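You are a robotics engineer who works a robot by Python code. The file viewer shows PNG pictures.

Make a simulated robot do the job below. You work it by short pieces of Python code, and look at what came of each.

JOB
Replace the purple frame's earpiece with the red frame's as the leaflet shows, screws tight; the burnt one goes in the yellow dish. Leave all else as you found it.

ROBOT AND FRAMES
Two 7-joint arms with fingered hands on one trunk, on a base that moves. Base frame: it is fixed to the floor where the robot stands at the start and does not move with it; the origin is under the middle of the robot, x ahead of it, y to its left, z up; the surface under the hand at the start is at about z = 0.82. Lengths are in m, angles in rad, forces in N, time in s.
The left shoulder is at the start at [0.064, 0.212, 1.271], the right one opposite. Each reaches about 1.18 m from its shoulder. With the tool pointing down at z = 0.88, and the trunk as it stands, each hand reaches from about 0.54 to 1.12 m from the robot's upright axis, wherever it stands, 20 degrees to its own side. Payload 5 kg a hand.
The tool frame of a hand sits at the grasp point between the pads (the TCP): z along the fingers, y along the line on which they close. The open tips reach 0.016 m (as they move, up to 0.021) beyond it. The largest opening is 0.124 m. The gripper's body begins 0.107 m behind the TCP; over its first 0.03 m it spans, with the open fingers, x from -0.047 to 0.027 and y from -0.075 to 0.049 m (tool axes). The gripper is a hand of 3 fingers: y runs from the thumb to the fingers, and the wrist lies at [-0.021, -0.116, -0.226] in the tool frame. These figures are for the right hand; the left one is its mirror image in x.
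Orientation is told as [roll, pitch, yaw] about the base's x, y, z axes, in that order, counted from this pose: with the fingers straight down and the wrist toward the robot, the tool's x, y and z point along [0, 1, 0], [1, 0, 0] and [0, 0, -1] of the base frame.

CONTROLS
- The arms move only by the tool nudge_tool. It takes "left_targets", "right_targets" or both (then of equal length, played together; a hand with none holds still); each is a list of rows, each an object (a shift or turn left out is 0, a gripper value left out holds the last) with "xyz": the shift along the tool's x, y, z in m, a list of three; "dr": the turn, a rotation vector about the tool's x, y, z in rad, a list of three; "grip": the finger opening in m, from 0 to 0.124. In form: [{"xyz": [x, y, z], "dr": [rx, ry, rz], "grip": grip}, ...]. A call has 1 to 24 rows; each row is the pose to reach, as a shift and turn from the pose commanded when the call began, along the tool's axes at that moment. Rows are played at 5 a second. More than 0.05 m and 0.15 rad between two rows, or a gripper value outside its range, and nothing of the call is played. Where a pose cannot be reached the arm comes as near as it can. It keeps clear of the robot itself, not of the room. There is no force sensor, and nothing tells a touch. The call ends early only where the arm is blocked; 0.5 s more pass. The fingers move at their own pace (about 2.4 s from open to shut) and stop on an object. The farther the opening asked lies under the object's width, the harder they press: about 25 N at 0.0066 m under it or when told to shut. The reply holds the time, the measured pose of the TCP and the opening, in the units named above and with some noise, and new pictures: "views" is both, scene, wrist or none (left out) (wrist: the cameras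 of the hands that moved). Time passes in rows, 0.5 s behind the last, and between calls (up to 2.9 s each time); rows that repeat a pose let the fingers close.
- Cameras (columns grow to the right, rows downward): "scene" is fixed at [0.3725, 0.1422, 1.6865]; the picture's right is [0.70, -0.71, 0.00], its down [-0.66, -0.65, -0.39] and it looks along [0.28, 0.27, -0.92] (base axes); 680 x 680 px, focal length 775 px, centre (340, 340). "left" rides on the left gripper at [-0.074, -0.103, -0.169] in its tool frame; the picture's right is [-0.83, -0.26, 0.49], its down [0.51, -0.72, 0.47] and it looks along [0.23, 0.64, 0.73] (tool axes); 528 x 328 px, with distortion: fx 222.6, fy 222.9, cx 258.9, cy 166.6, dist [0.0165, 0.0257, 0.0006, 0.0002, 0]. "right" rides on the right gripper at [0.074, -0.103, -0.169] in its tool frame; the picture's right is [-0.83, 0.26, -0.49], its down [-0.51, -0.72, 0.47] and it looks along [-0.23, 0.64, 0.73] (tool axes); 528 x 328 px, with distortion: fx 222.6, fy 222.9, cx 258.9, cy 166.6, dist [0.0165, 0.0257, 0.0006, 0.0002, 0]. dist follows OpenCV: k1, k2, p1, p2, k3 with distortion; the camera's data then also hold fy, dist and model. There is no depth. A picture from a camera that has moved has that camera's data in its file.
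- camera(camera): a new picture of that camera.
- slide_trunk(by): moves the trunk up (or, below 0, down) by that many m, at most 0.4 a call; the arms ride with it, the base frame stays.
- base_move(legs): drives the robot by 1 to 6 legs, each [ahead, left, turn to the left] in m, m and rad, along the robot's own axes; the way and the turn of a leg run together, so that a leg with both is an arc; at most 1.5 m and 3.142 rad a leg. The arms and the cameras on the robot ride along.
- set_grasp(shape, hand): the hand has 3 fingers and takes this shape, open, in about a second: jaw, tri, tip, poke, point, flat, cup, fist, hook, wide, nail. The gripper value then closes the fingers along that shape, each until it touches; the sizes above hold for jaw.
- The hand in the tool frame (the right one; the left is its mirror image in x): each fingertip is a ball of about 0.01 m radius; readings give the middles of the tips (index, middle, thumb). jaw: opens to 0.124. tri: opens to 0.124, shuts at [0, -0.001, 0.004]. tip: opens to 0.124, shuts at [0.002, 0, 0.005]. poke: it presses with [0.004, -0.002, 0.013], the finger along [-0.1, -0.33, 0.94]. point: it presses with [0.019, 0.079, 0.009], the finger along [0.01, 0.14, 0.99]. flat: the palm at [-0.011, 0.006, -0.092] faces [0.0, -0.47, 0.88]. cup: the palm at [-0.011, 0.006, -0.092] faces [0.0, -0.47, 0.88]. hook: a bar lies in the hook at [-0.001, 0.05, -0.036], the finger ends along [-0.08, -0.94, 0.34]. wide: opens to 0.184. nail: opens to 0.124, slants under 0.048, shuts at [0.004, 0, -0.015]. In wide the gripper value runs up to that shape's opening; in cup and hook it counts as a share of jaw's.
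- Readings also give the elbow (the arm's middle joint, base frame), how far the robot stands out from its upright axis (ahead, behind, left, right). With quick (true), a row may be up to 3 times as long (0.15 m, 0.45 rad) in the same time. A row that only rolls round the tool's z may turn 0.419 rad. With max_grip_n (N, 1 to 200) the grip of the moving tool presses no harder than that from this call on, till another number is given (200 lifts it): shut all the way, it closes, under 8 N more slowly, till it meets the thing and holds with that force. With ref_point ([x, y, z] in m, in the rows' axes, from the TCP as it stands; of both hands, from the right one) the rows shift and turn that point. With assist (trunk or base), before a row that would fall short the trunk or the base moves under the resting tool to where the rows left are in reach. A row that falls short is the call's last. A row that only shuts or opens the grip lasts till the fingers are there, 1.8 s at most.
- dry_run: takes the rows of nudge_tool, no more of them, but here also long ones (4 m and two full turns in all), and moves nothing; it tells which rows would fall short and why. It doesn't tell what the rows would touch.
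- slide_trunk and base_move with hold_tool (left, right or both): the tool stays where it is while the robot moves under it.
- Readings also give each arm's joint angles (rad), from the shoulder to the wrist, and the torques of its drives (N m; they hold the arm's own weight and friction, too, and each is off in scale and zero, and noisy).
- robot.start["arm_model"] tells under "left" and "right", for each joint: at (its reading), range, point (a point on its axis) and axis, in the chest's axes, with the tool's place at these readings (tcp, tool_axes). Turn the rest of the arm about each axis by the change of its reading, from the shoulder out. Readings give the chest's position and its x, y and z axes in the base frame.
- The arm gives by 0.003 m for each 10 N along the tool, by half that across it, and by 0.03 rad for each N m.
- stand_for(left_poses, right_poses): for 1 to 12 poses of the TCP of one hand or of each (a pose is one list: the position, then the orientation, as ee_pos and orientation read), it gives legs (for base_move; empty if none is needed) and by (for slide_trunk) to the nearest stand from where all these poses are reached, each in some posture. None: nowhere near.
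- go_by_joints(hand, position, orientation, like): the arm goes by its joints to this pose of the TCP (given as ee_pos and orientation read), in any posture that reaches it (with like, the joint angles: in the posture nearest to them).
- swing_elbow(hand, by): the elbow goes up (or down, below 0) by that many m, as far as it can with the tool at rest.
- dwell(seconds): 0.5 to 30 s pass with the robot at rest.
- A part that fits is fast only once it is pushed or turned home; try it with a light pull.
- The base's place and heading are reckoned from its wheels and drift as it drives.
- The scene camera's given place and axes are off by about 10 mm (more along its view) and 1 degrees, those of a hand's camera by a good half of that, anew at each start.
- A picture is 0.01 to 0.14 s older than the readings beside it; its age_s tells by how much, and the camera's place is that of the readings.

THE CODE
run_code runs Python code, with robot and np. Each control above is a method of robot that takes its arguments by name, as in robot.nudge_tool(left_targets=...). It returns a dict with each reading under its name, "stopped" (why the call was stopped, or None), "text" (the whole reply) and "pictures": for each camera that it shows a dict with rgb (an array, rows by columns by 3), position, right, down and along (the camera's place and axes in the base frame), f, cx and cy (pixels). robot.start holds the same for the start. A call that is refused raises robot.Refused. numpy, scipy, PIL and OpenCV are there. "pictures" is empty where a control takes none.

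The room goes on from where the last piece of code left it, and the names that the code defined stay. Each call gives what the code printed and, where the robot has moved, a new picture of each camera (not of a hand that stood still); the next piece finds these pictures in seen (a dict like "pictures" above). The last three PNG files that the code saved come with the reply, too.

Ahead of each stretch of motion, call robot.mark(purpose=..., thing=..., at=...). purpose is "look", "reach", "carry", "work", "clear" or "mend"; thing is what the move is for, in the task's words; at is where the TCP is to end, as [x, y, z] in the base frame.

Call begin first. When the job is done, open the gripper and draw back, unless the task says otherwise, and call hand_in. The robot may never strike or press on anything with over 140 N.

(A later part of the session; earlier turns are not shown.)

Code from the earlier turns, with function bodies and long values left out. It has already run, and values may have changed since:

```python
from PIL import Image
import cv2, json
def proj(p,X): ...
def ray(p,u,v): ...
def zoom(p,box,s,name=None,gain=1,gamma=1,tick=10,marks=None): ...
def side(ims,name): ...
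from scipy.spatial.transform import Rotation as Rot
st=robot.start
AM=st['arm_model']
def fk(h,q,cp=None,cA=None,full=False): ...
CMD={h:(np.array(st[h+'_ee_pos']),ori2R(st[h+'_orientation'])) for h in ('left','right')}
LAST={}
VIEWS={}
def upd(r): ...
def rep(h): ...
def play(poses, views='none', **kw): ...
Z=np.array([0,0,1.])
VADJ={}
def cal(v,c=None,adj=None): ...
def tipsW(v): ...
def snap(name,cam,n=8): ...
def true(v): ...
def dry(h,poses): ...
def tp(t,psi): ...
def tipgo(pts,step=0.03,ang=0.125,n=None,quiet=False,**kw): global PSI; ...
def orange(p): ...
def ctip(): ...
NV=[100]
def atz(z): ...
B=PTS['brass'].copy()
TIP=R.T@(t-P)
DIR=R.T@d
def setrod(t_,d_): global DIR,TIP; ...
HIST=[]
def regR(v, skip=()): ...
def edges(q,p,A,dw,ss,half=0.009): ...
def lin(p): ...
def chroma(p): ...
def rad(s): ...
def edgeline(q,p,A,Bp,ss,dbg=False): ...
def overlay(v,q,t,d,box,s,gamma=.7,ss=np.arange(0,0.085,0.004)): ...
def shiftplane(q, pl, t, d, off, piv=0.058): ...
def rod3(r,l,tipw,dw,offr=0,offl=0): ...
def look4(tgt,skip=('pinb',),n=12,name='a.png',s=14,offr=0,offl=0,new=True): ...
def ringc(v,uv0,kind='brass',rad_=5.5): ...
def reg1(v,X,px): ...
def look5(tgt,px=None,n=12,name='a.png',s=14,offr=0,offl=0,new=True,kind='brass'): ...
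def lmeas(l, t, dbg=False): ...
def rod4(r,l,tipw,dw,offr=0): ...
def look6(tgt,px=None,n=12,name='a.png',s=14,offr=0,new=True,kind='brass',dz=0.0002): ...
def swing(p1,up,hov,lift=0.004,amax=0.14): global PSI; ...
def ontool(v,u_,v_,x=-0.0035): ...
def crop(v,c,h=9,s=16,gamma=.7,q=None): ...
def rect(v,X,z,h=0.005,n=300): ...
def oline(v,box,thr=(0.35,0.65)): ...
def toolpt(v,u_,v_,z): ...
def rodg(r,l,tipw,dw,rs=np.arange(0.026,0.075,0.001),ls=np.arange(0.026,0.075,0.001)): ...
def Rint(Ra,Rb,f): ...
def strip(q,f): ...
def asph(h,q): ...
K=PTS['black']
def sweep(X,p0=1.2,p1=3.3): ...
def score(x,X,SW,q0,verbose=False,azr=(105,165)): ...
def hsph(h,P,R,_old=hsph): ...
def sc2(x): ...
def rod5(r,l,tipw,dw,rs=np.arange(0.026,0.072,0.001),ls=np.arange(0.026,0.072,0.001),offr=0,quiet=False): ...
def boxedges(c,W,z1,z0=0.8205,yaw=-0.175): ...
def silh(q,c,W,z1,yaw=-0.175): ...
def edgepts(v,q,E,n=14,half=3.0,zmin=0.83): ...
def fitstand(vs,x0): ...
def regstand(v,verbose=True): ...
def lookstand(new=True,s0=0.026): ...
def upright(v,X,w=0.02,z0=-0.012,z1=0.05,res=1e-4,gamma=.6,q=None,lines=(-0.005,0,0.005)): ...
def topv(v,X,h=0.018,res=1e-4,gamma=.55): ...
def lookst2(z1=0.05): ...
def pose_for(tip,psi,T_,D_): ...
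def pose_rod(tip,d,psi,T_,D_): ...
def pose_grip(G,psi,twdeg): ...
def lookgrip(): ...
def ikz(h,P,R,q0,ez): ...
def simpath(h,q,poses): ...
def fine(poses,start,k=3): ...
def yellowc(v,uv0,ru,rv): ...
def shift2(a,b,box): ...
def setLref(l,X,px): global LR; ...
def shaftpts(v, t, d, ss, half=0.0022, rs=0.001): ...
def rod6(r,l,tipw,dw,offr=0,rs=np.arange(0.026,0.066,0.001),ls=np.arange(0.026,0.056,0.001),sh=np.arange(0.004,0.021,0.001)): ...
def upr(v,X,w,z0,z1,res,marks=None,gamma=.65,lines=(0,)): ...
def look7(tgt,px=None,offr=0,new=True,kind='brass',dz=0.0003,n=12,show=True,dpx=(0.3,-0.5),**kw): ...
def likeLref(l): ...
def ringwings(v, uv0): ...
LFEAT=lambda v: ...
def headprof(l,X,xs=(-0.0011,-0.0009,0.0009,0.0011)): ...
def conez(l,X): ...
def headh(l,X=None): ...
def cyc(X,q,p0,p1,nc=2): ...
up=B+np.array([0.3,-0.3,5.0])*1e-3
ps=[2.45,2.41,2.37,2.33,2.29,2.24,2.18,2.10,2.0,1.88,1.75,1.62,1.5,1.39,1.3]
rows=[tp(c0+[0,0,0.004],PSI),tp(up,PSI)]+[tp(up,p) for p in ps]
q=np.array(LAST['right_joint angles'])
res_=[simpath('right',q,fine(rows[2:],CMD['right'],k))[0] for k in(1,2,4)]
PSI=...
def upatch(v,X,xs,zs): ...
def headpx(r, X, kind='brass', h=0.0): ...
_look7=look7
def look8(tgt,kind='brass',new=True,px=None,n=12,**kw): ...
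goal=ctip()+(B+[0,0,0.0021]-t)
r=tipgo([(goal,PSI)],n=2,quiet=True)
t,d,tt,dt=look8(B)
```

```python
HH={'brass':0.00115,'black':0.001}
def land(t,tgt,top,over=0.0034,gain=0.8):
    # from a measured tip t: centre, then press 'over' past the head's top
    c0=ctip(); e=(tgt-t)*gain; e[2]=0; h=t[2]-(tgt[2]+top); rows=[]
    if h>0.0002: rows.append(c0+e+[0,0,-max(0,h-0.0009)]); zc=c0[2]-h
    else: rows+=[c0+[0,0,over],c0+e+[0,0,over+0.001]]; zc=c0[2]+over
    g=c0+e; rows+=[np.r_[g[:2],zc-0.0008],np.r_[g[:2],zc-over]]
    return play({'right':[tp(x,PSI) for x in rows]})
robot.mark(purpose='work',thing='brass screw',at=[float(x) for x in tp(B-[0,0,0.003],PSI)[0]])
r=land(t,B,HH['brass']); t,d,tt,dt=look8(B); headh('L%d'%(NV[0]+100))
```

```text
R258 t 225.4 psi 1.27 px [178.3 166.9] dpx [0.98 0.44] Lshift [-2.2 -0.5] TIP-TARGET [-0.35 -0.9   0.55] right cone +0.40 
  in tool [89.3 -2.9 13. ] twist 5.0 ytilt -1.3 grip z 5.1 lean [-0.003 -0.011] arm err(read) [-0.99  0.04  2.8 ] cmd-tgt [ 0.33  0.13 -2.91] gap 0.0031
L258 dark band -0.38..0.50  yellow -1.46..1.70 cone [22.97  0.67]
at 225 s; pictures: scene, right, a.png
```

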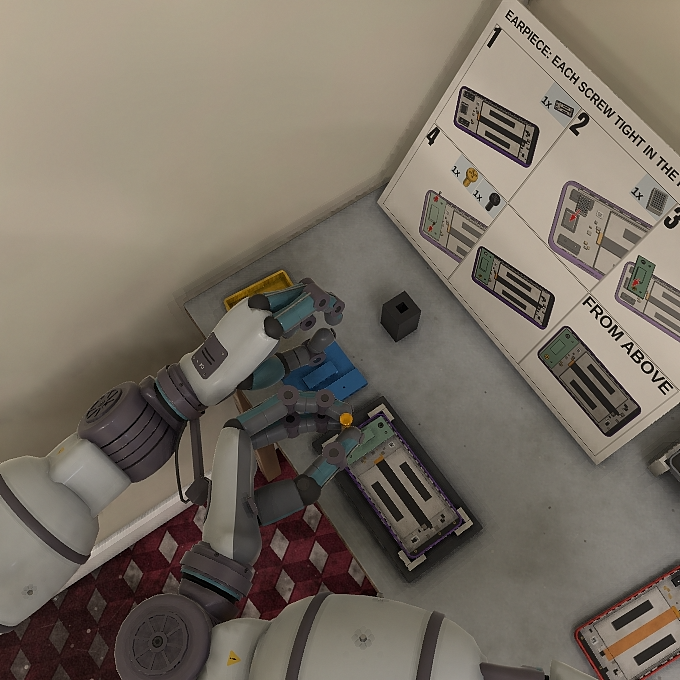

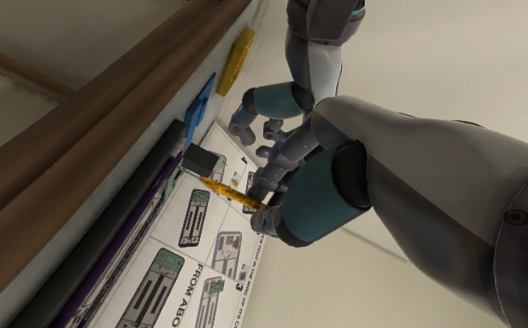

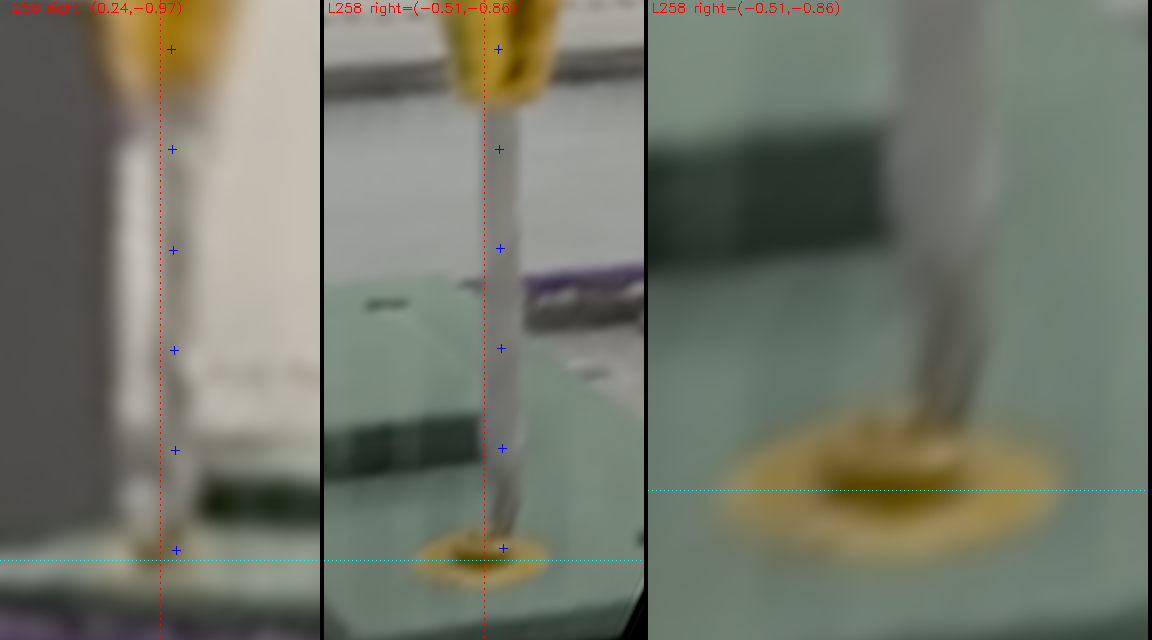

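```python
def lookL(tgt,n=12,quiet=False):
    # left view only: lateral place of the point and height of the cone
    NV[0]+=1; l='L%d'%(NV[0]+100); snap(l,'left',n); likeLref(l); S,n_=shaftpts(l,tgt,np.array([0,0,-1.]),np.arange(0.005,0.022,0.001),half=0.003)
    ok=S[:,2]>0.4*np.median(S[:,2]); m=np.median(S[ok,1]); ok&=np.abs(S[:,1]-m)<0.0005; c=np.polyfit(S[ok,0],-S[ok,1],1); cz=conez(l,tgt)
    P,R=VIEWS[l]['log']['right_ee_pos'],None
    if not quiet: print(l,'t',LAST['t'],'psi %.2f'%PSI,'left lateral %.2f cone %.2f'%(np.polyval(c,0.001)*1e3,cz[0]),'gap',LAST['right_finger_gap'])
    return l,np.polyval(c,0.001),cz[0]
tw,yt=np.radians(4.9),np.radians(-1.2)
setrod([0.0902,-0.0028,0.0127],[np.sqrt(1-np.sin(tw)**2-np.sin(yt)**2),np.sin(yt),np.sin(tw)]); print((ctip()-B)*1e3)
goal=B+np.array([0.3,-0.3,-2.7])*1e-3
robot.mark(purpose='work',thing='brass screw',at=[float(x) for x in tp(goal,3.3)[0]])
r=tipgo([(goal,2.2)],ang=0.11)
t,d,tt,dt=look8(B); headh('L%d'%(NV[0]+100))
```

```text
[ 0.3729 -0.6436 -2.4777]
right t 228.0 pos [0.5291 0.2904 0.9314] ori [-1.485, -0.021, 2.221] err mm [-0.4 -0.1  1.4] rot mrad [-0.  0.  2.] gap 0.0031 elbow [0.5019, -0.3424, 1.1261] 
   q [1.716, 0.346, -2.009, 2.044, -0.909, -0.597, 0.581] tau [31.79, 0.49, 13.59, 4.63, 0.05, -0.03, 0.53] stopped None
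R259 t 228.0 psi 2.20 px [183.2 165.2] dpx [ 4.97 -2.8 ] Lshift [-2.4 -0.7] TIP-TARGET [ 4.06 -3.17 -0.15] right cone -0.90 
  in tool [86.9 -4.1 12.4] twist 5.9 ytilt -2.2 grip z 3.4 lean [ 0.026 -0.003] arm err(read) [-0.89 -0.04  1.6 ] cmd-tgt [ 0.3 -0.3 -2.7] gap 0.0031
L259 dark band -0.40..0.72  yellow -1.50..1.74 cone [23.22  0.99]
at 228 s; pictures: scene, right, a.png
```

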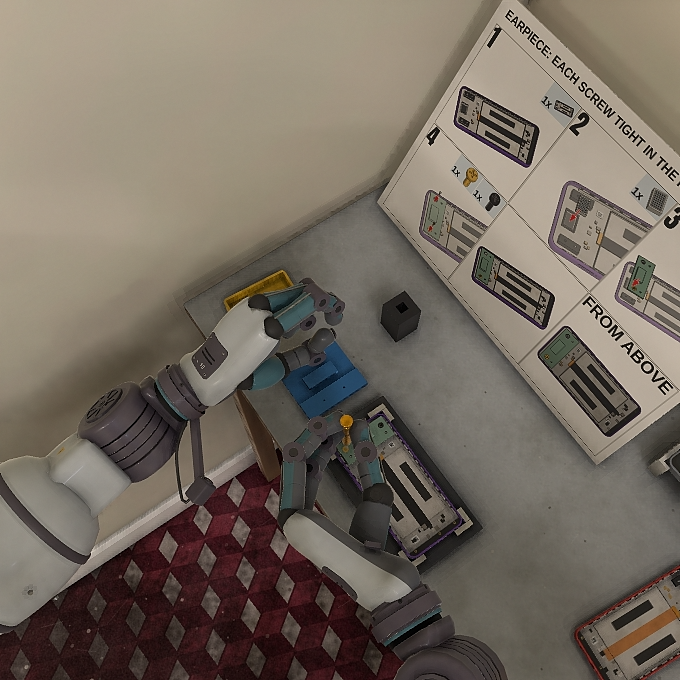

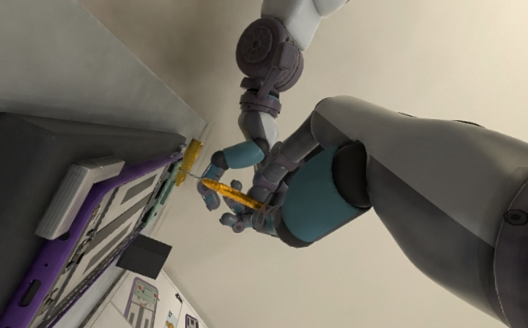

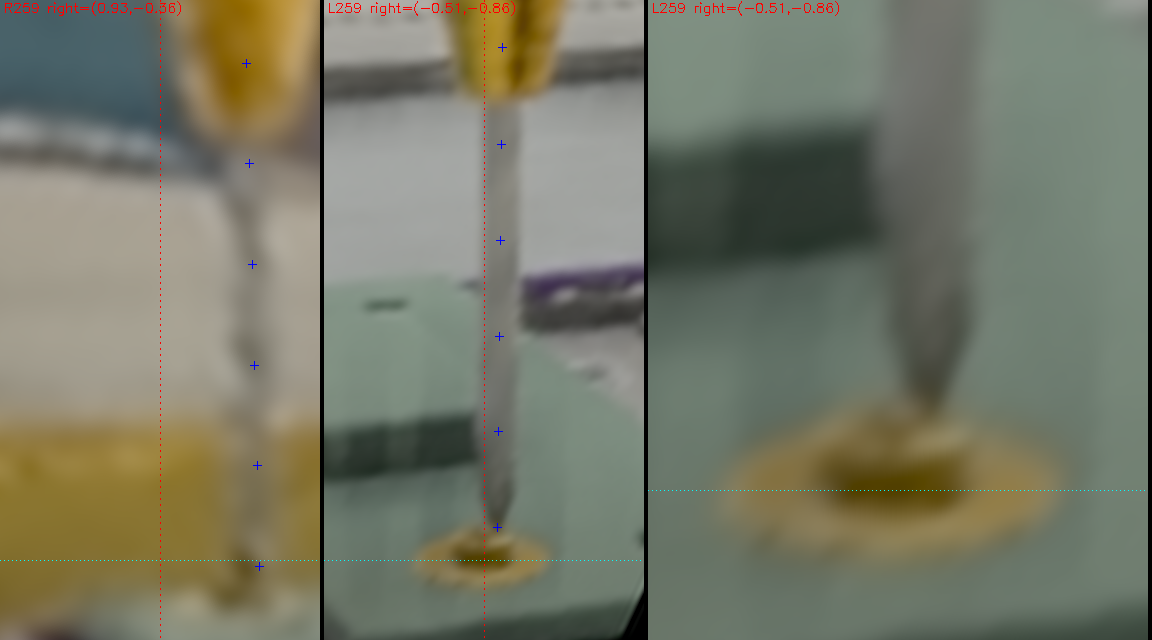

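```python
goal=B+np.array([0.9,-0.2,-2.7])*1e-3
r=tipgo([(goal,3.28)],ang=0.11)
t,d,tt,dt=look7(B,px=False); headh('L%d'%(NV[0]+100))
```

```text
right t 230.8 pos [0.5359 0.2876 0.932 ] ori [-1.488, -0.023, -2.983] err mm [ 1.4 -0.3  2. ] rot mrad [2. 2. 1.] gap 0.0022 elbow [0.5426, -0.2006, 1.2753] 
   q [2.061, 0.033, -2.393, 1.396, -2.604, -1.241, 2.391] tau [42.75, 1.49, 11.9, -3.26, 0.78, -0.47, 0.63] stopped None
R260 t 230.8 psi 3.28 px [179.6 167.6] dpx [0. 0.] Lshift [-1.2 -0.9] TIP-TARGET [-0.51  0.91  1.19] right cone -0.80 
  in tool [87.  -1.3 14.4] twist 5.8 ytilt -0.3 grip z 5.6 lean [-0.02   0.016] arm err(read) [ 0.27 -0.6   0.77] cmd-tgt [ 0.9 -0.2 -2.7] gap 0.0022
L260 dark band -0.44..0.66  yellow -1.54..1.92 cone [23.5  -0.32]
at 231 s; pictures: scene, right, a.png
```

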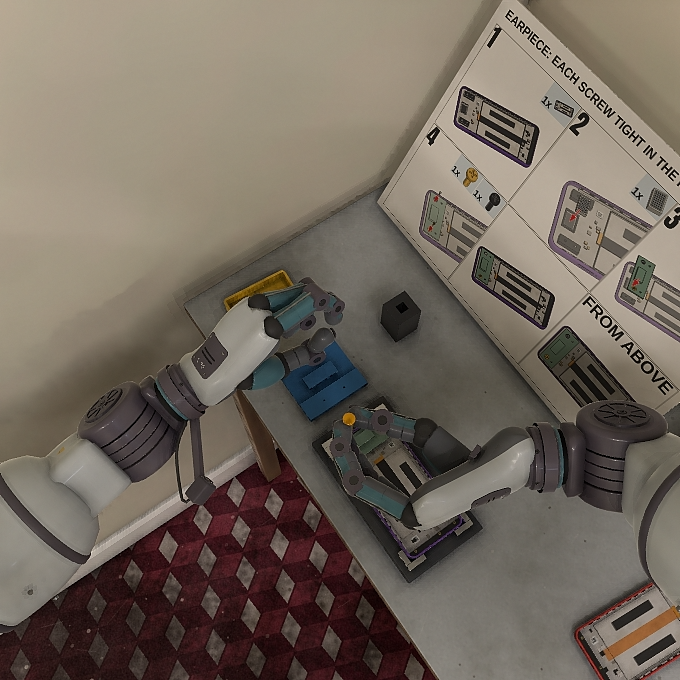

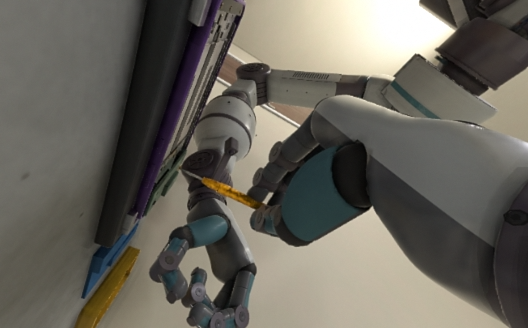

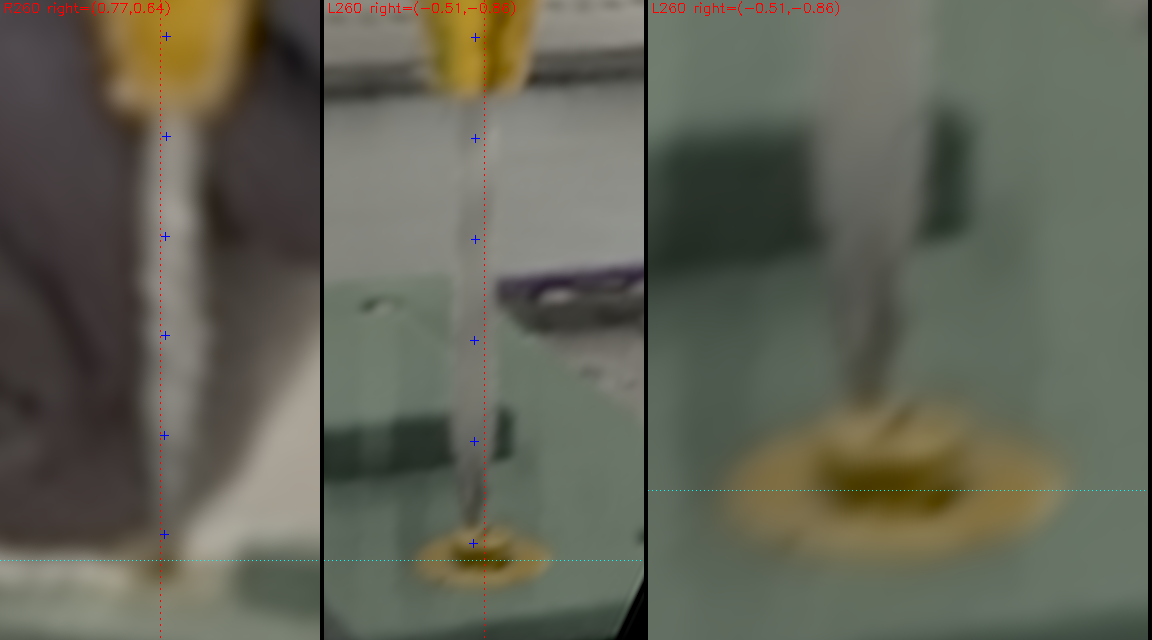

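```python
def swing(p1,up,hov,lift=0.004,amax=0.14,**kw):
    global PSI
    c0=ctip(); p0=PSI; pa=p0+0.02*np.sign(p1-p0); N=int(np.ceil(abs(p1-pa)*1.125/amax))
    rows=[(c0+[0,0,lift],p0),(up,pa)]+[(up+(hov-up)*max(0,(i-N+3)/3),pa+(p1-pa)*(0.75*i/N+0.25*(3*(i/N)**2-2*(i/N)**3))) for i in range(1,N+1)]
    r=play({'right':[tp(*x) for x in rows]},**kw); PSI=p1; rep('right'); return r
up=B+np.array([0.5,0,3.8])*1e-3; hov=B+np.array([0.3,0.0,1.6])*1e-3
robot.mark(purpose='work',thing='brass screw',at=[float(x) for x in tp(hov,1.25)[0]])
r=swing(1.25,up,hov,max_grip_n=17)
t,d,tt,dt=look8(B); headh('L%d'%(NV[0]+100)); print(LAST['right_fingertips'])
```

```text
right t 235.8 pos [0.5285 0.2953 0.9339] ori [-1.484, -0.014, 1.274] err mm [-1.  -0.1 -0.4] rot mrad [-6.  3.  5.] gap 0.0005 elbow [0.4537, -0.1581, 0.9949] 
   q [1.401, -0.04, -1.841, 1.909, -0.576, -1.681, 0.075] tau [28.3, -10.36, 14.98, 8.46, -1.8, 0.33, 0.3] stopped None
R261 t 235.8 psi 1.25 px [177.1 166.3] dpx [ 1.39 -0.15] Lshift [-1.6 -0.5] TIP-TARGET [2.76 0.46 1.73] right cone +0.30 
  in tool [89.  -0.9 15.2] twist 6.5 ytilt -0.2 grip z 5.0 lean [0.029 0.004] arm err(read) [-0.61  0.04 -0.16] cmd-tgt [0.3 0.  1.6] gap 0.0005
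L261 dark band -0.40..0.78  yellow -1.46..1.84 cone [24.38 -1.17]
[[0.0129, 0.0073, 0.0048], [-0.0122, 0.0084, 0.0035], [0.0007, -0.0138, 0.0034]]
at 236 s; pictures: scene, right, a.png
```

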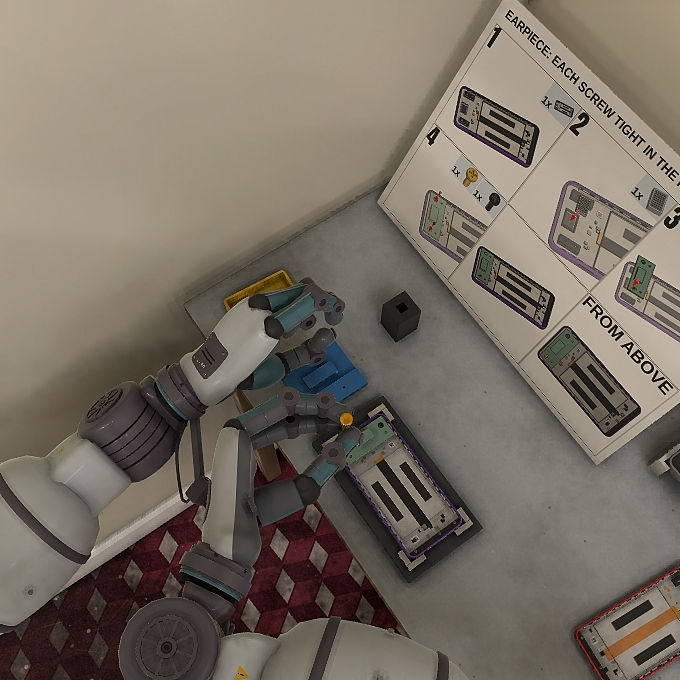

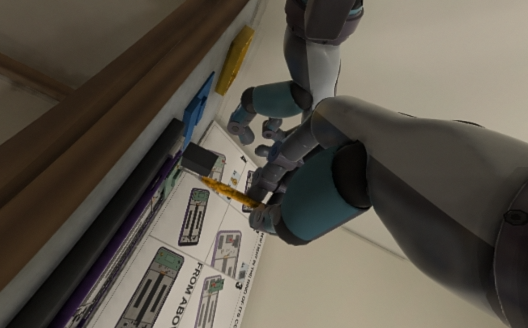

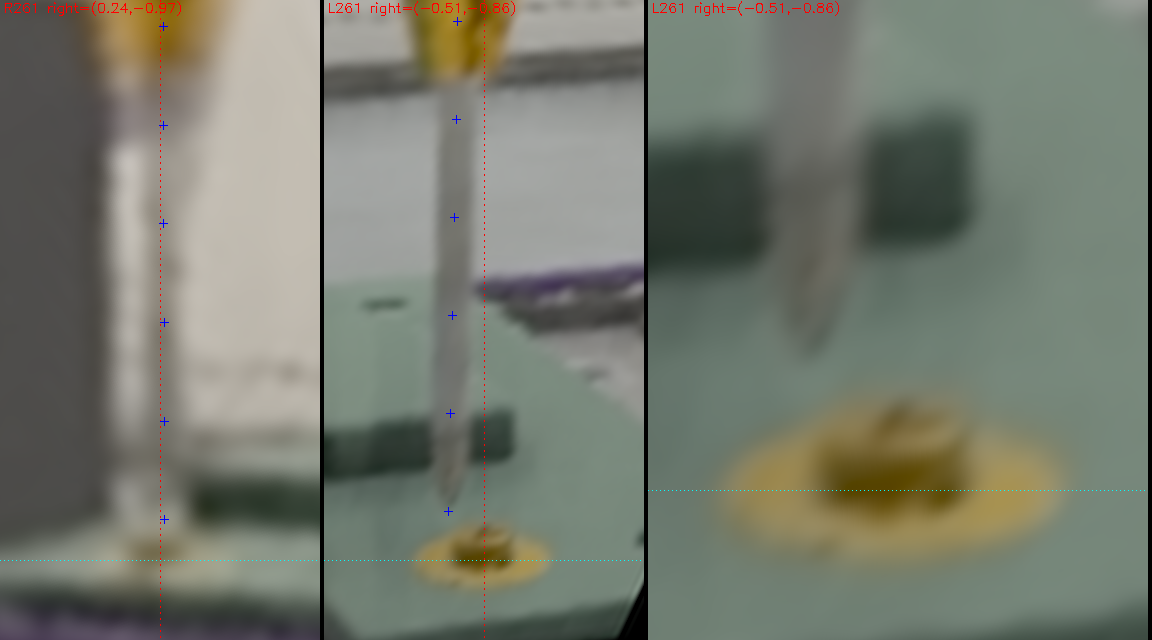

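```python
snap('S261','scene',12)
def gripview(sc,r,res=1e-4,h=0.02,x=-0.0125):
    q=cal(sc); P,R=true(r); g=np.arange(-h,h,res); W=P+x*R[:,0]-g[None,:,None]*R[:,1]+(0.004-g[:,None,None])*R[:,2]; uv=proj(q,W).astype(np.float32)
    im=cv2.remap(VIEWS[sc]['fl'].astype(np.float32),uv[...,0],uv[...,1],cv2.INTER_LANCZOS4); im=np.ascontiguousarray((np.clip(im/200,0,1)**.7*255).astype(np.uint8))
    def mk(X,col,rad=0):
        dr=R.T@(X-q['position']); o=R.T@(q['position']-P); Y=o+dr*(x-o[0])/dr[0]; c=(int((h-Y[1])/res),int((h+0.004-Y[2])/res)); cv2.drawMarker(im,c,col,cv2.MARKER_CROSS,9,1)
        if rad: cv2.circle(im,c,int(rad/res),col,1)
    for tp_,rd in zip(VIEWS[r]['tips'],(0.0092,0.0092,0.01)): mk(P+R@np.array(tp_),(255,0,0),rd)
    hh=[h_ for h_ in HIST if h_[1]==r]
    if hh: tt,dt=hh[-1][3:5]; mk(P+R@(tt-0.113*dt),(0,0,255),0.0058)
    return im
HIST.append((0,'R246','',np.array([0.0908,-0.0022,0.0113]),np.array([0.996,0,0.085]),None))
side([gripview('S246','R246'),gripview('S261','R261'),zoom(VIEWS['L261'],(330,40,430,150),3.63,gamma=.6,tick=10,marks=proj(cal('L261'),tipsW('R261')))],'a.png')
Image.fromarray(np.hstack([zoom(VIEWS[v],(235,165,295,235),8,gamma=.6,tick=10,marks=proj(cal(v),true(v)[0]+np.array(VIEWS[v]['tips'])@true(v)[1].T)) for v in('R248','R258','R261')])).save('b.png')
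for v in('R247','R248','R252','R256','R257','R258','R260','R261'): c=oline(v,(212,168,246,212)); print(v,np.round(np.polyval(c,[178,258]),2))
```

```text
R247 [165.97 205.67]
R248 [166.76 205.04]
R252 [167.65 205.69]
R256 [166.44 205.66]
R257 [167.75 205.34]
R258 [168.68 205.17]
R260 [167.86 205.4 ]
R261 [167.48 204.91]
at 236 s; pictures: a.png, b.png
```

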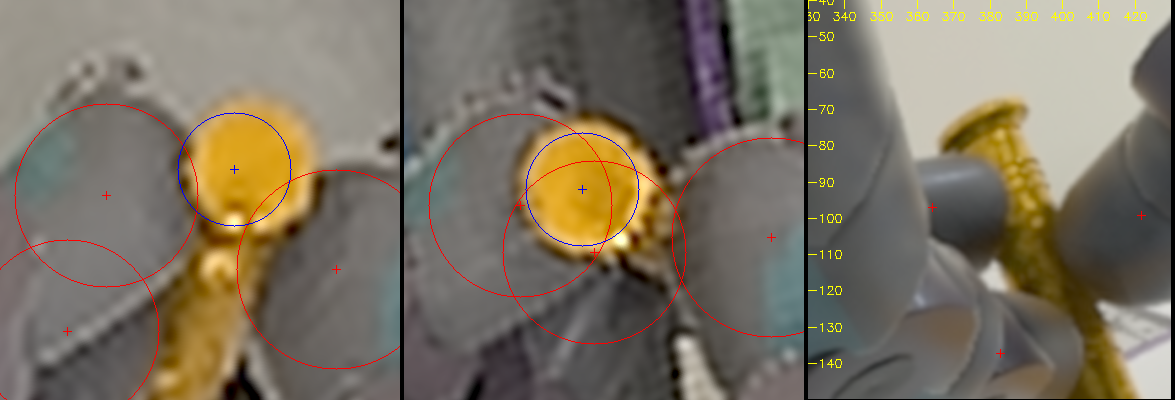

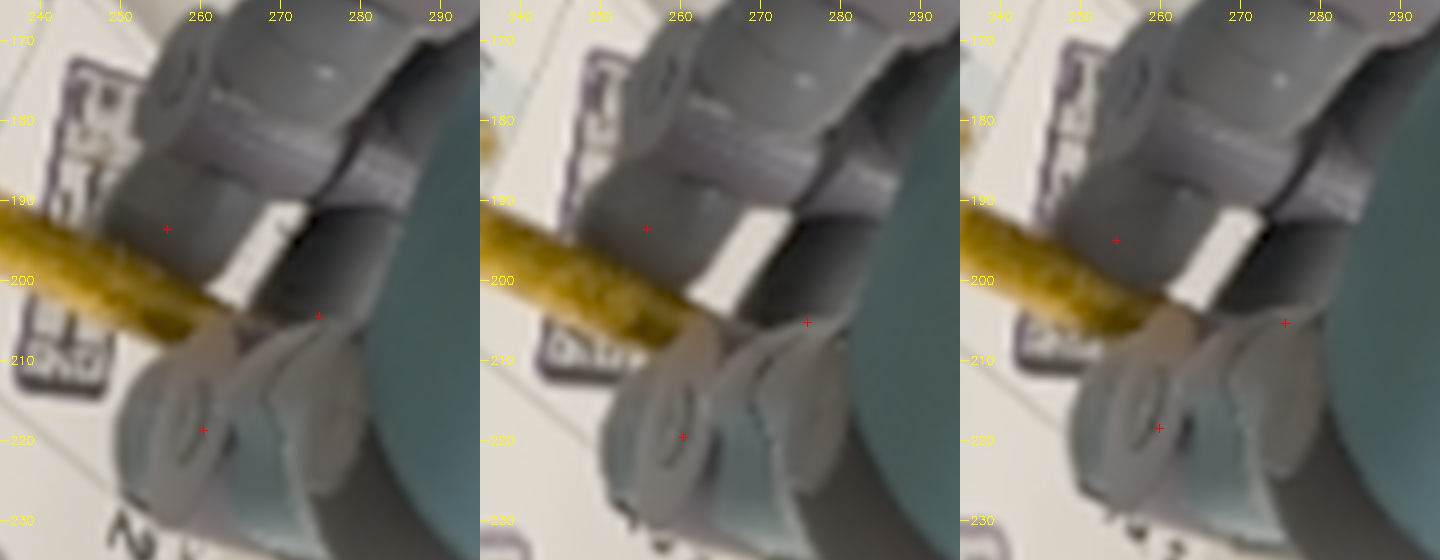

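```python
def jac(h,q,cp=None):
    P,R,pts,axs=fk(h,q,cp,full=True); return P,R,np.vstack([np.cross(axs,P-pts).T,axs.T]),pts
def rik(h,q,P1,R1,k,mg,cp=None,pw=1):
    rg=np.array(AM[h]['range']); q=q.copy()
    P,R,J,_=jac(h,q,cp); nv=np.linalg.svd(J)[2][-1]; g=np.clip(mg-(q-rg[:,0]),0,None)**pw-np.clip(mg-(rg[:,1]-q),0,None)**pw; q=q+nv*(nv@g)*k
    for it in range(8):
        P,R,J,pts=jac(h,q,cp); e=np.r_[P1-P,Rot.from_matrix(R1@R.T).as_rotvec()]
        if np.abs(e).max()<1e-4: break
        dq=J.T@np.linalg.solve(J@J.T+1e-5*np.eye(6),e); q=np.clip(q+dq/max(1,np.abs(dq).max()/0.15),rg[:,0],rg[:,1])
    return q,pts[3]
def run(q,ps,k,mg,X=B,z=0,cp=None,sub=2):
    out=[]; p0=ps[0]
    for p in ps[1:]:
        for f in np.arange(1,sub+1)/sub: q,e=rik('right',q,*tp(X+[0,0,z],p0+(p-p0)*f)[:2],k,mg,cp)
        p0=p; out.append(np.r_[p,e[2],q])
    return np.array(out),q
def ease(p0,p1,N,a=0.7): t=np.arange(N+1)/N; return p0+(p1-p0)*(a*t+(1-a)*(3*t*t-2*t**3))
qa=np.array([1.737,-0.161,-2.094,1.923,-0.297,-1.815,0.431]); qb=np.array([1.607,-0.113,-1.998,1.908,-0.387,-1.784,0.283]); qc=np.array([2.061,0.033,-2.393,1.396,-2.604,-1.241,2.391])
for mg in(0.25,0.3,0.35,0.4,0.5):
    for k in(0.3,0.6,1.2,2.4):
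        o1,_=run(qa,[1.25]*6,k,mg); o2,q2=run(qb,ease(1.27,2.2,10),k,mg,z=-0.002); o3,q3=run(q2,ease(2.2,3.28,12),k,mg,z=-0.002); o4,q4=run(qc,np.r_[3.28,3.28,ease(3.26,1.25,17,0.75)],k,mg,z=0.003)
        print(mg,k,np.round([o1[-1,1]-1.079,o2[-1,1]-1.126,o3[-1,1]-1.275,o4[-1,1]-0.995],3))
```

```text
0.25 0.3 [ 0.037  0.078  0.012 -0.065]
0.25 0.6 [ 0.028  0.078  0.    -0.065]
0.25 1.2 [ 0.014  0.077 -0.009 -0.065]
0.25 2.4 [-0.009  0.076 -0.009 -0.06 ]
0.3 0.3 [ 0.025  0.077  0.005 -0.065]
0.3 0.6 [ 0.007  0.075 -0.007 -0.065]
0.3 1.2 [-0.02   0.071 -0.009 -0.064]
0.3 2.4 [-0.052  0.064 -0.009 -0.059]
0.35 0.3 [ 0.013  0.072  0.    -0.065]
0.35 0.6 [-0.016  0.067 -0.008 -0.065]
0.35 1.2 [-0.056  0.057 -0.008 -0.063]
0.35 2.4 [-0.09   0.041 -0.008 -0.057]
0.4 0.3 [ 0.001  0.064 -0.003 -0.065]
0.4 0.6 [-0.038  0.054 -0.008 -0.065]
0.4 1.2 [-0.09   0.036 -0.007 -0.062]
0.4 2.4 [-0.124  0.011 -0.007 -0.056]
0.5 0.3 [-0.025  0.033 -0.006 -0.065]
0.5 0.6 [-0.083  0.018 -0.007 -0.065]
0.5 1.2 [-0.148 -0.015 -0.007 -0.06 ]
0.5 2.4 [-0.173 -0.051 -0.293 -0.052]
at 236 s; pictures: none, as the robot has not moved
```

```python
setrod(tt,dt); goal=B+np.array([0.3,0,9])*1e-3
robot.mark(purpose='reach',thing='brass screw',at=[float(x) for x in tp(goal,1.3)[0]])
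r=tipgo([(goal,1.3)],n=2,quiet=True)
r=upd(robot.slide_trunk(by=0.1,hold_tool='both')); print(r['text'])
print(st['chest position'],st['chest axes'])
```

```text
t: 238.8
left_ee_pos: [0.6192, 0.3891, 0.8998]
left_orientation: [-0.554, -1.135, 0.264]
left_finger_gap: 0.0131
left_shape: nail
left_fingertips: [[-0.0046, 0.0156, -0.0145], [0.0131, -0.0035, -0.057], [-0.0027, -0.0175, -0.0168]]
left_joint angles: [-0.096, 0.426, 0.124, 1.642, -0.192, 0.449, 0.892]
left_joint torques: [13.03, 17.69, 8.73, 16.8, 0.72, 1.49, 0.0]
left_elbow: [-0.0578, 0.413, 0.9455]
right_ee_pos: [0.5288, 0.2951, 0.9375]
right_orientation: [-1.453, 0.001, 1.306]
right_finger_gap: 0.0005
right_shape: tri
right_fingertips: [[0.0129, 0.0073, 0.0048], [-0.0122, 0.0084, 0.0035], [0.0007, -0.0138, 0.0034]]
right_joint angles: [1.082, -0.009, -1.916, 1.696, -0.581, -1.482, 0.265]
right_joint torques: [32.52, -9.34, 16.97, 7.98, -1.93, -0.18, 0.36]
right_elbow: [0.3886, -0.1756, 1.0957]
trunk travel left (down, up): [-0.562, 0.001]
robot x, y, heading: [0.0013, 0.0012, 0.0]
stands out: [0.631, 0.26, 0.56, 0.285]
chest position: [-0.0164, -0.0007, 1.3808]
chest axes: [[0.9928, 0.0001, -0.1198], [-0.0001, 1.0, 0.0001], [0.1198, -0.0001, 0.9928]]
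[0.0456, -0.0009, 1.2799] [[0.9108, 0.0, -0.4128], [0.0, 1.0, 0.0], [0.4128, 0.0, 0.9108]]
at 239 s; pictures: scene, right, left
```

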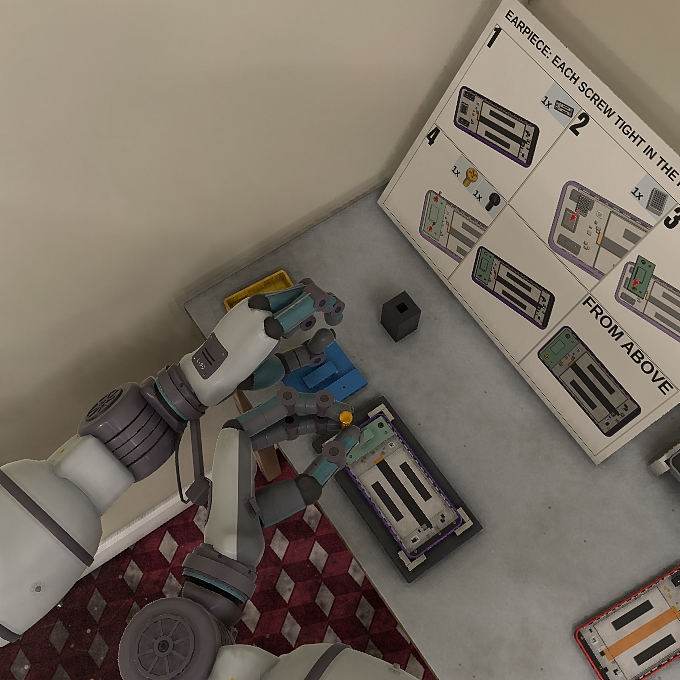

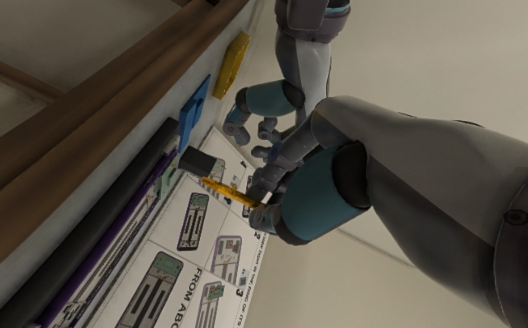

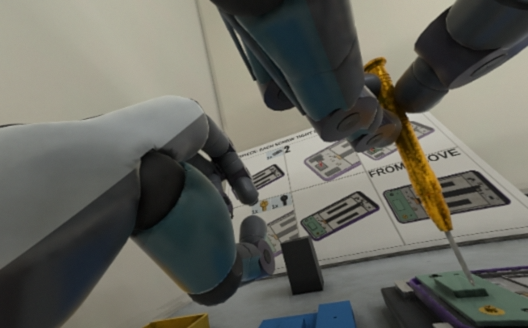

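```python
st=dict(st); st['chest position']=LAST['chest position']; st['chest axes']=LAST['chest axes']
q=np.array(LAST['right_joint angles']); print(fk('right',q)[0],LAST['right_ee_pos'])
o,q2=simpath('right',q,[tp(B,p) for p in np.arange(1.3,3.41,0.05)]); print(np.round(o[::4,1:9],2))
print(dry('right',[tp(B+[0,0,0.003],p)[:2] for p in (1.6,2.0,2.4,2.8,3.1,3.35)]))
NV[0]+=1; snap('R%d'%(NV[0]+100),'right',12); l='L%d'%(NV[0]+100); snap(l,'left',24)
print(LFEAT(l)-LFEAT(LR),shift2(LR,l,(412,268,445,292)))
```

```text
[0.5279 0.2958 0.9373] [0.5288, 0.2951, 0.9375]
[[ 1.09  1.08 -0.01 -1.92  1.68 -0.59 -1.48  0.28]
 [ 1.12  1.14  0.07 -1.98  1.76 -0.63 -1.3   0.33]
 [ 1.15  1.22  0.14 -2.03  1.8  -0.69 -1.1   0.41]
 [ 1.17  1.28  0.21 -2.07  1.81 -0.82 -0.88  0.53]
 [ 1.19  1.32  0.26 -2.08  1.79 -1.04 -0.66  0.74]
 [ 1.22  1.38  0.29 -2.11  1.73 -1.44 -0.52  1.14]
 [ 1.28  1.52  0.21 -2.28  1.64 -1.82 -0.63  1.61]
 [ 1.32  1.62  0.11 -2.43  1.52 -2.05 -0.82  1.91]
 [ 1.33  1.66  0.01 -2.53  1.38 -2.21 -1.03  2.1 ]
 [ 1.32  1.64 -0.06 -2.57  1.2  -2.39 -1.23  2.25]
 [ 1.3   1.58 -0.12 -2.57  0.99 -2.55 -1.44  2.37]]
every row is in reach
[-2.0316 -1.9347] [-0.8355 -1.3989]
at 239 s; pictures: scene
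```

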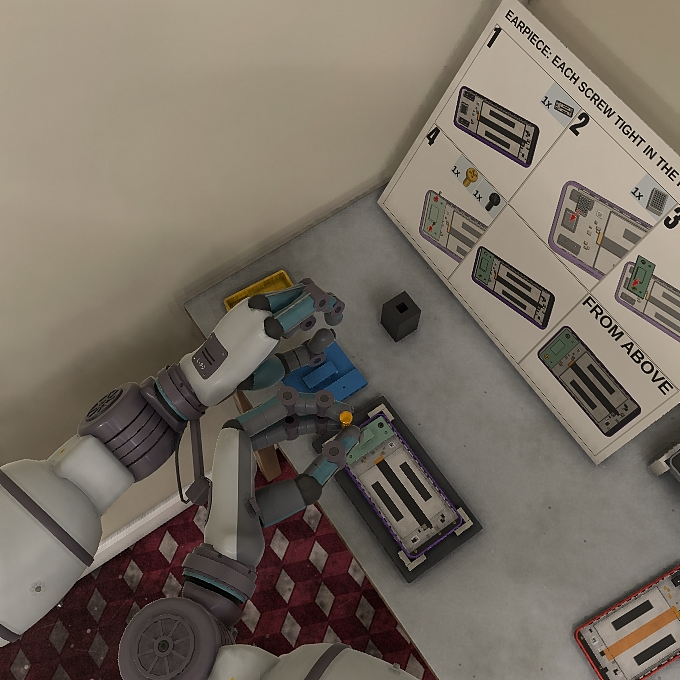

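```python
setLref(l,np.array([B,K]),np.array([LFEAT(l),np.array([436.0,277.2])+shift2('L248',l,(412,268,445,292))]))
t,d,tt,dt=look8(B,new=False); headh(l)
```

```text
[ 1.7 -0.2  2.1 -0.4  2.8  1.8] [[0.01, -0.02], [-0.01, 0.03]]
R262 t 238.8 psi 1.30 px [172.  164.7] dpx [-0.55 -0.56] Lshift [0. 0.] TIP-TARGET [1.47 0.68 7.99] right cone -0.70 
  in tool [87.7  0.3 17.4] twist 7.5 ytilt 0.4 grip z 6.0 lean [0.014 0.002] arm err(read) [-1.7   0.4  -3.03] cmd-tgt [0.3 0.  9. ] gap 0.0005
L262 dark band -0.40..0.80  yellow -1.46..1.86 cone [30.51 -1.13]
at 239 s; pictures: a.png
```

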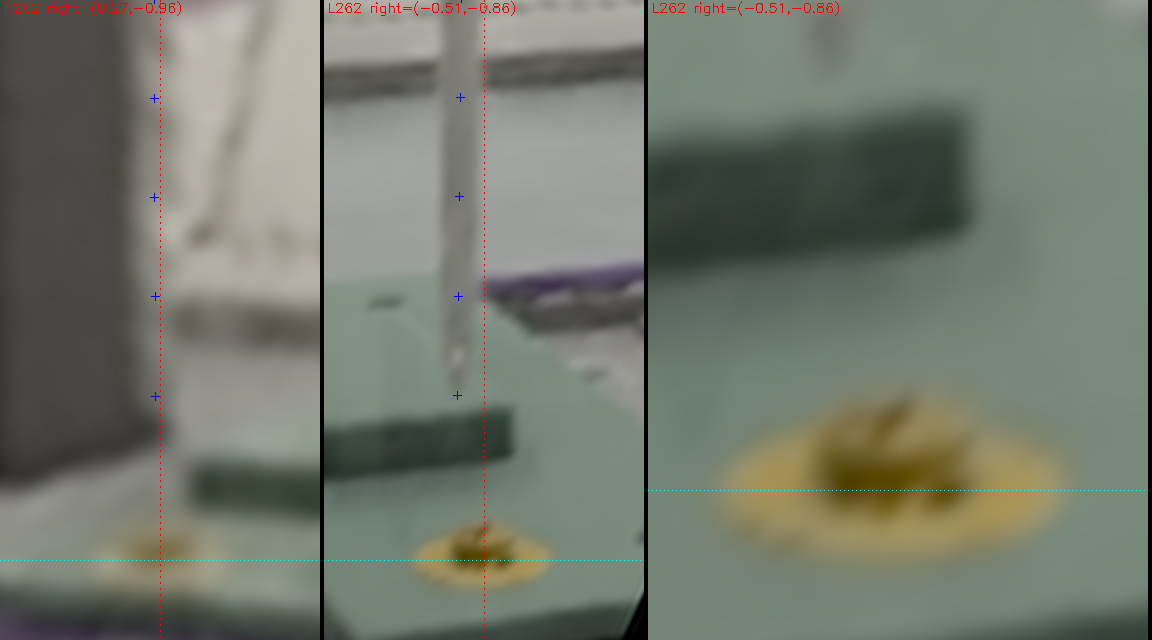

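```python
def capcheck(sc,r,verbose=True):
    q=cal(sc); P,R=true(r); f=VIEWS[sc]['fl']; o=orange(VIEWS[sc])
    def blob(uv,img,rad):
        for it in range(5):
            u0,v0=np.round(uv).astype(int); vv,uu=np.mgrid[v0-8:v0+9,u0-8:u0+9]; w=img(vv,uu)*np.clip(rad-np.hypot(uu-uv[0],vv-uv[1]),0,1); uv=np.array([(w*uu).sum(),(w*vv).sum()])/w.sum()
        return uv
    def tool(uv,x): dr=R.T@ray(q,*uv); o_=R.T@(q['position']-P); return (o_+dr*(x-o_[0])/dr[0])[1:]*1e3
    cap=blob(proj(q,P+R@(TIP-0.113*DIR)),lambda vv,uu:np.clip(f[vv,uu,0]-f[vv,uu,2]-90,0,40),7)
    def hub(X):
        g=f[...,0]+f[...,2]-2*f[...,1]; u0,v0=np.round(proj(q,P+R@np.array(X))).astype(int); best=None
        yy,xx=np.mgrid[-8:9,-8:9]; rr_=np.hypot(xx,yy); ker=np.where(rr_<3.2,-1/(rr_<3.2).sum(),0)+np.where((rr_>4.5)&(rr_<8),1/((rr_>4.5)&(rr_<8)).sum(),0)
        Y=(f.mean(2)+1.5*g)[v0-16:v0+17,u0-16:u0+17].astype(np.float32); M=cv2.filter2D(Y,-1,ker.astype(np.float32))[8:-8,8:-8]; M=cv2.resize(M,None,fx=10,fy=10,interpolation=cv2.INTER_CUBIC); i,j=np.unravel_index(M.argmax(),M.shape)
        return np.array([u0-8+(j+.5)/10-.5,v0-8+(i+.5)/10-.5])
    h1=hub([-0.024,0.025,-0.008]); h2=hub([-0.012,-0.033,-0.014]); a,b,c=tool(cap,(TIP-0.113*DIR)[0]),tool(h1,-0.024),tool(h2,-0.012)
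    if verbose: print(sc,'cap - mean of hubs (y,z)',np.round(a-(b+c)/2,2),'hubs',np.round(b,1),np.round(c,1))
    return a-(b+c)/2,np.array([cap,h1,h2])
snap('S262','scene',8)
ims=[]
for sc,r in(('S246','R246'),('S261','R261'),('S262','R262')):
    _,M=capcheck(sc,r); c=M.mean(0).round(); ims.append(zoom(VIEWS[sc],(c[0]-38,c[1]-38,c[0]+38,c[1]+38),6,gamma=.7,tick=0,marks=M))
side(ims,'b.png')
CMD['right']=(CMD['right'][0]+np.array([-1.0,0,-2.5])*1e-3,CMD['right'][1])
setrod(0.5*(tt+TIP),0.5*(dt+DIR)); P,R=true('R262'); print(TIP,(ctip()-B)*1e3)
```

```text
S246 cap - mean of hubs (y,z) [-4.94 16.63] hubs [27.5 -8.1] [-24.9 -23.5]
S261 cap - mean of hubs (y,z) [ 3.97 11.23] hubs [25.8 -6.8] [-36.1 -10.7]
S262 cap - mean of hubs (y,z) [ 5.   11.88] hubs [25.6 -6.8] [-38.  -12.2]
[ 0.0884 -0.0003  0.0163] [0.6187 0.2286 7.0495]
at 239 s; pictures: b.png
```

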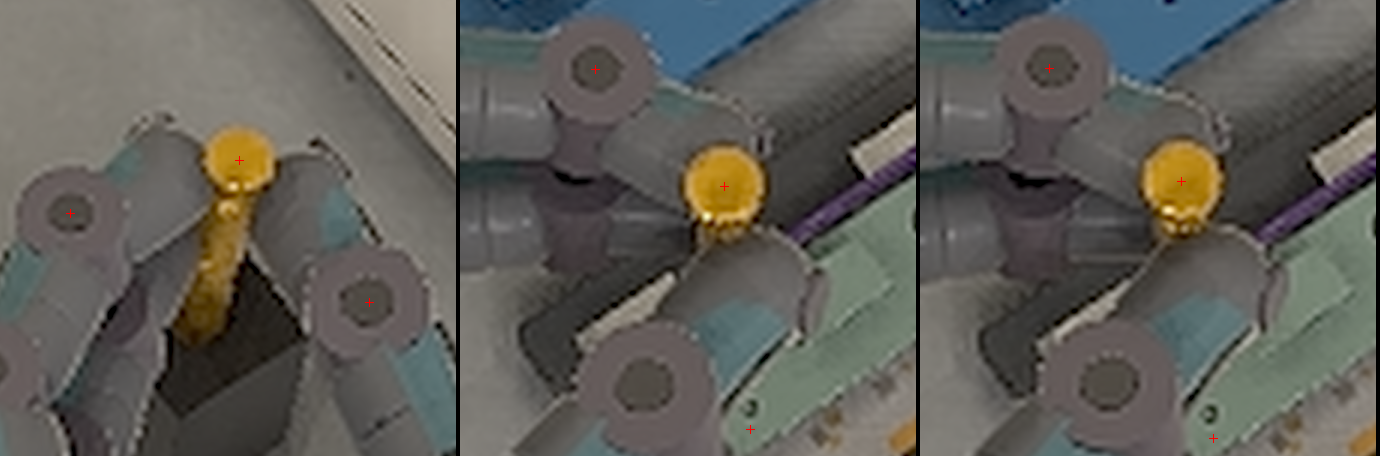

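```python
import inspect, time
print(HH, ctip()-B, np.round(HIST[-1][5]*1e3,2))
robot.mark(purpose='reach',thing='brass screw',at=list(tp(B+[0,0,0.002],PSI)[0]))
c0=ctip(); 
# measured tip-B=(1.47,0.68,7.99) with the arm at the earlier command; aim for 0,0,2.3
g=B+np.array([-0.0002,-0.0002,0.0020])
r=play({'right':[tp((c0+g)/2,PSI),tp(g,PSI)]})
t,d,tt,dt=look8(B)
```

```text
{'brass': 0.00115, 'black': 0.001} [0.0006 0.0002 0.007 ] [1.47 0.68 7.99]
R263 t 239.6 psi 1.30 px [175.2 165.6] dpx [-0.29 -0.19] Lshift [-0.3 -0.1] TIP-TARGET [0.5  0.04 4.55] right cone -0.10 
  in tool [88.4 -0.1 16.7] twist 6.9 ytilt 0.2 grip z 6.0 lean [-0.002 -0.004] arm err(read) [0.16 0.13 2.06] cmd-tgt [-0.2 -0.2  2. ] gap 0.0005
at 240 s; pictures: scene, a.png
```

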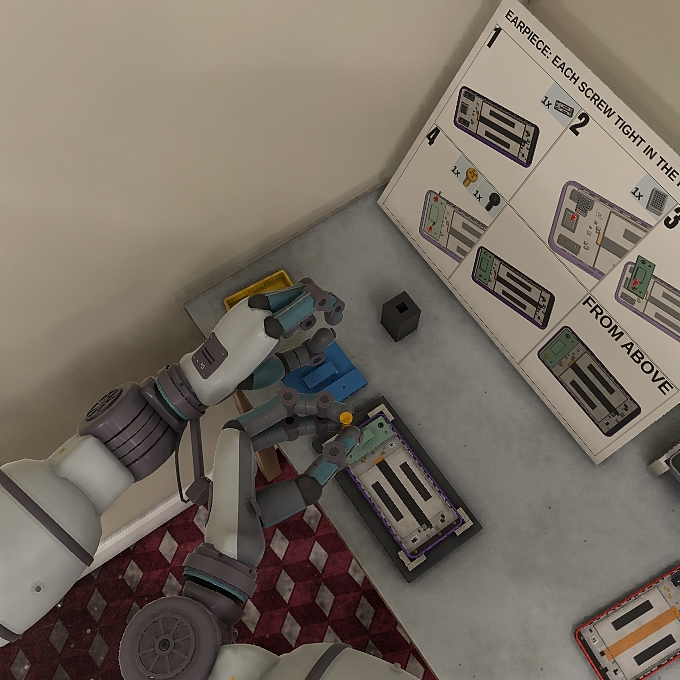

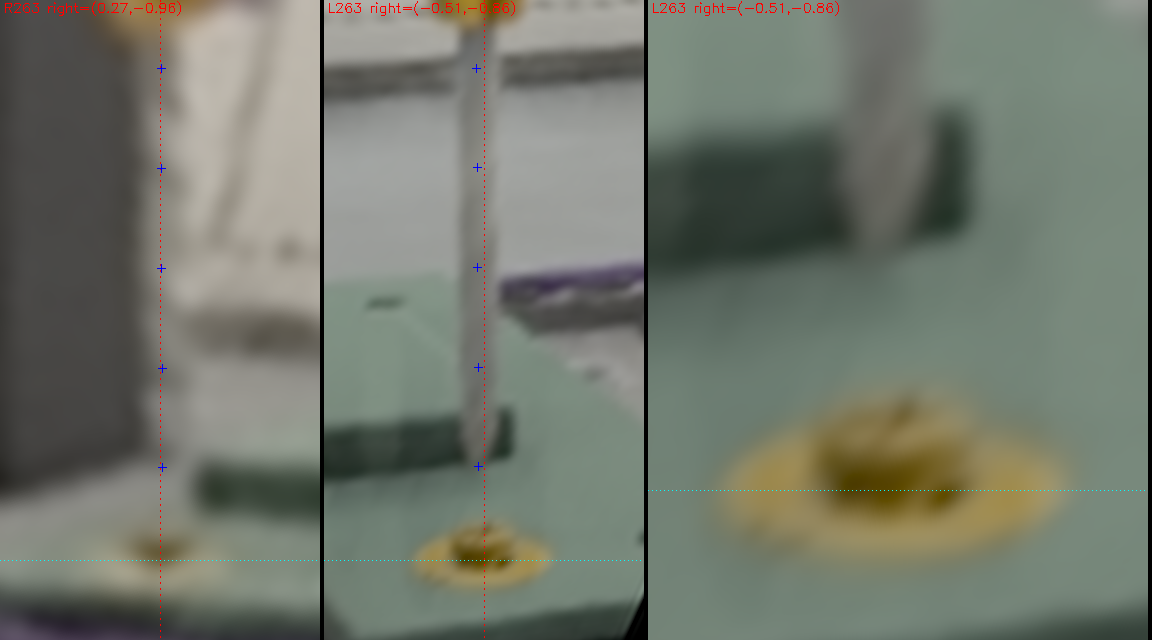

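```python
robot.mark(purpose='work',thing='brass screw',at=list(tp(B+[0,0,0.001],PSI)[0]))
g=B+np.array([-0.00055,-0.00025,0])
r=play({'right':[tp(g+[0,0,z],PSI) for z in (0.0003,-0.0013,-0.0029)]}); rep('right')
t,d,tt,dt=look8(B)
```

```text
right t 240.6 pos [0.5284 0.2962 0.9307] ori [-1.447, 0.005, 1.308] err mm [0.4 1.4 2.2] rot mrad [-2.  3. 10.] gap 0.0005 elbow [0.387, -0.1697, 1.0931] 
   q [1.075, -0.009, -1.916, 1.686, -0.581, -1.473, 0.265] tau [29.0, -7.62, 14.39, 6.7, -0.53, -0.02, 0.37] stopped None
R264 t 240.6 psi 1.30 px [178.6 168.2] dpx [ 0.13 -0.09] Lshift [-0.   1.5] TIP-TARGET [0.83 0.43 1.12] right cone -0.20 
  in tool [88.  -0.4 17. ] twist 7.1 ytilt 0.0 grip z 6.1 lean [ 0.    -0.006] arm err(read) [0.6  1.09 3.49] cmd-tgt [-0.55 -0.25 -2.9 ] gap 0.0005
at 241 s; pictures: scene, right, a.png
```

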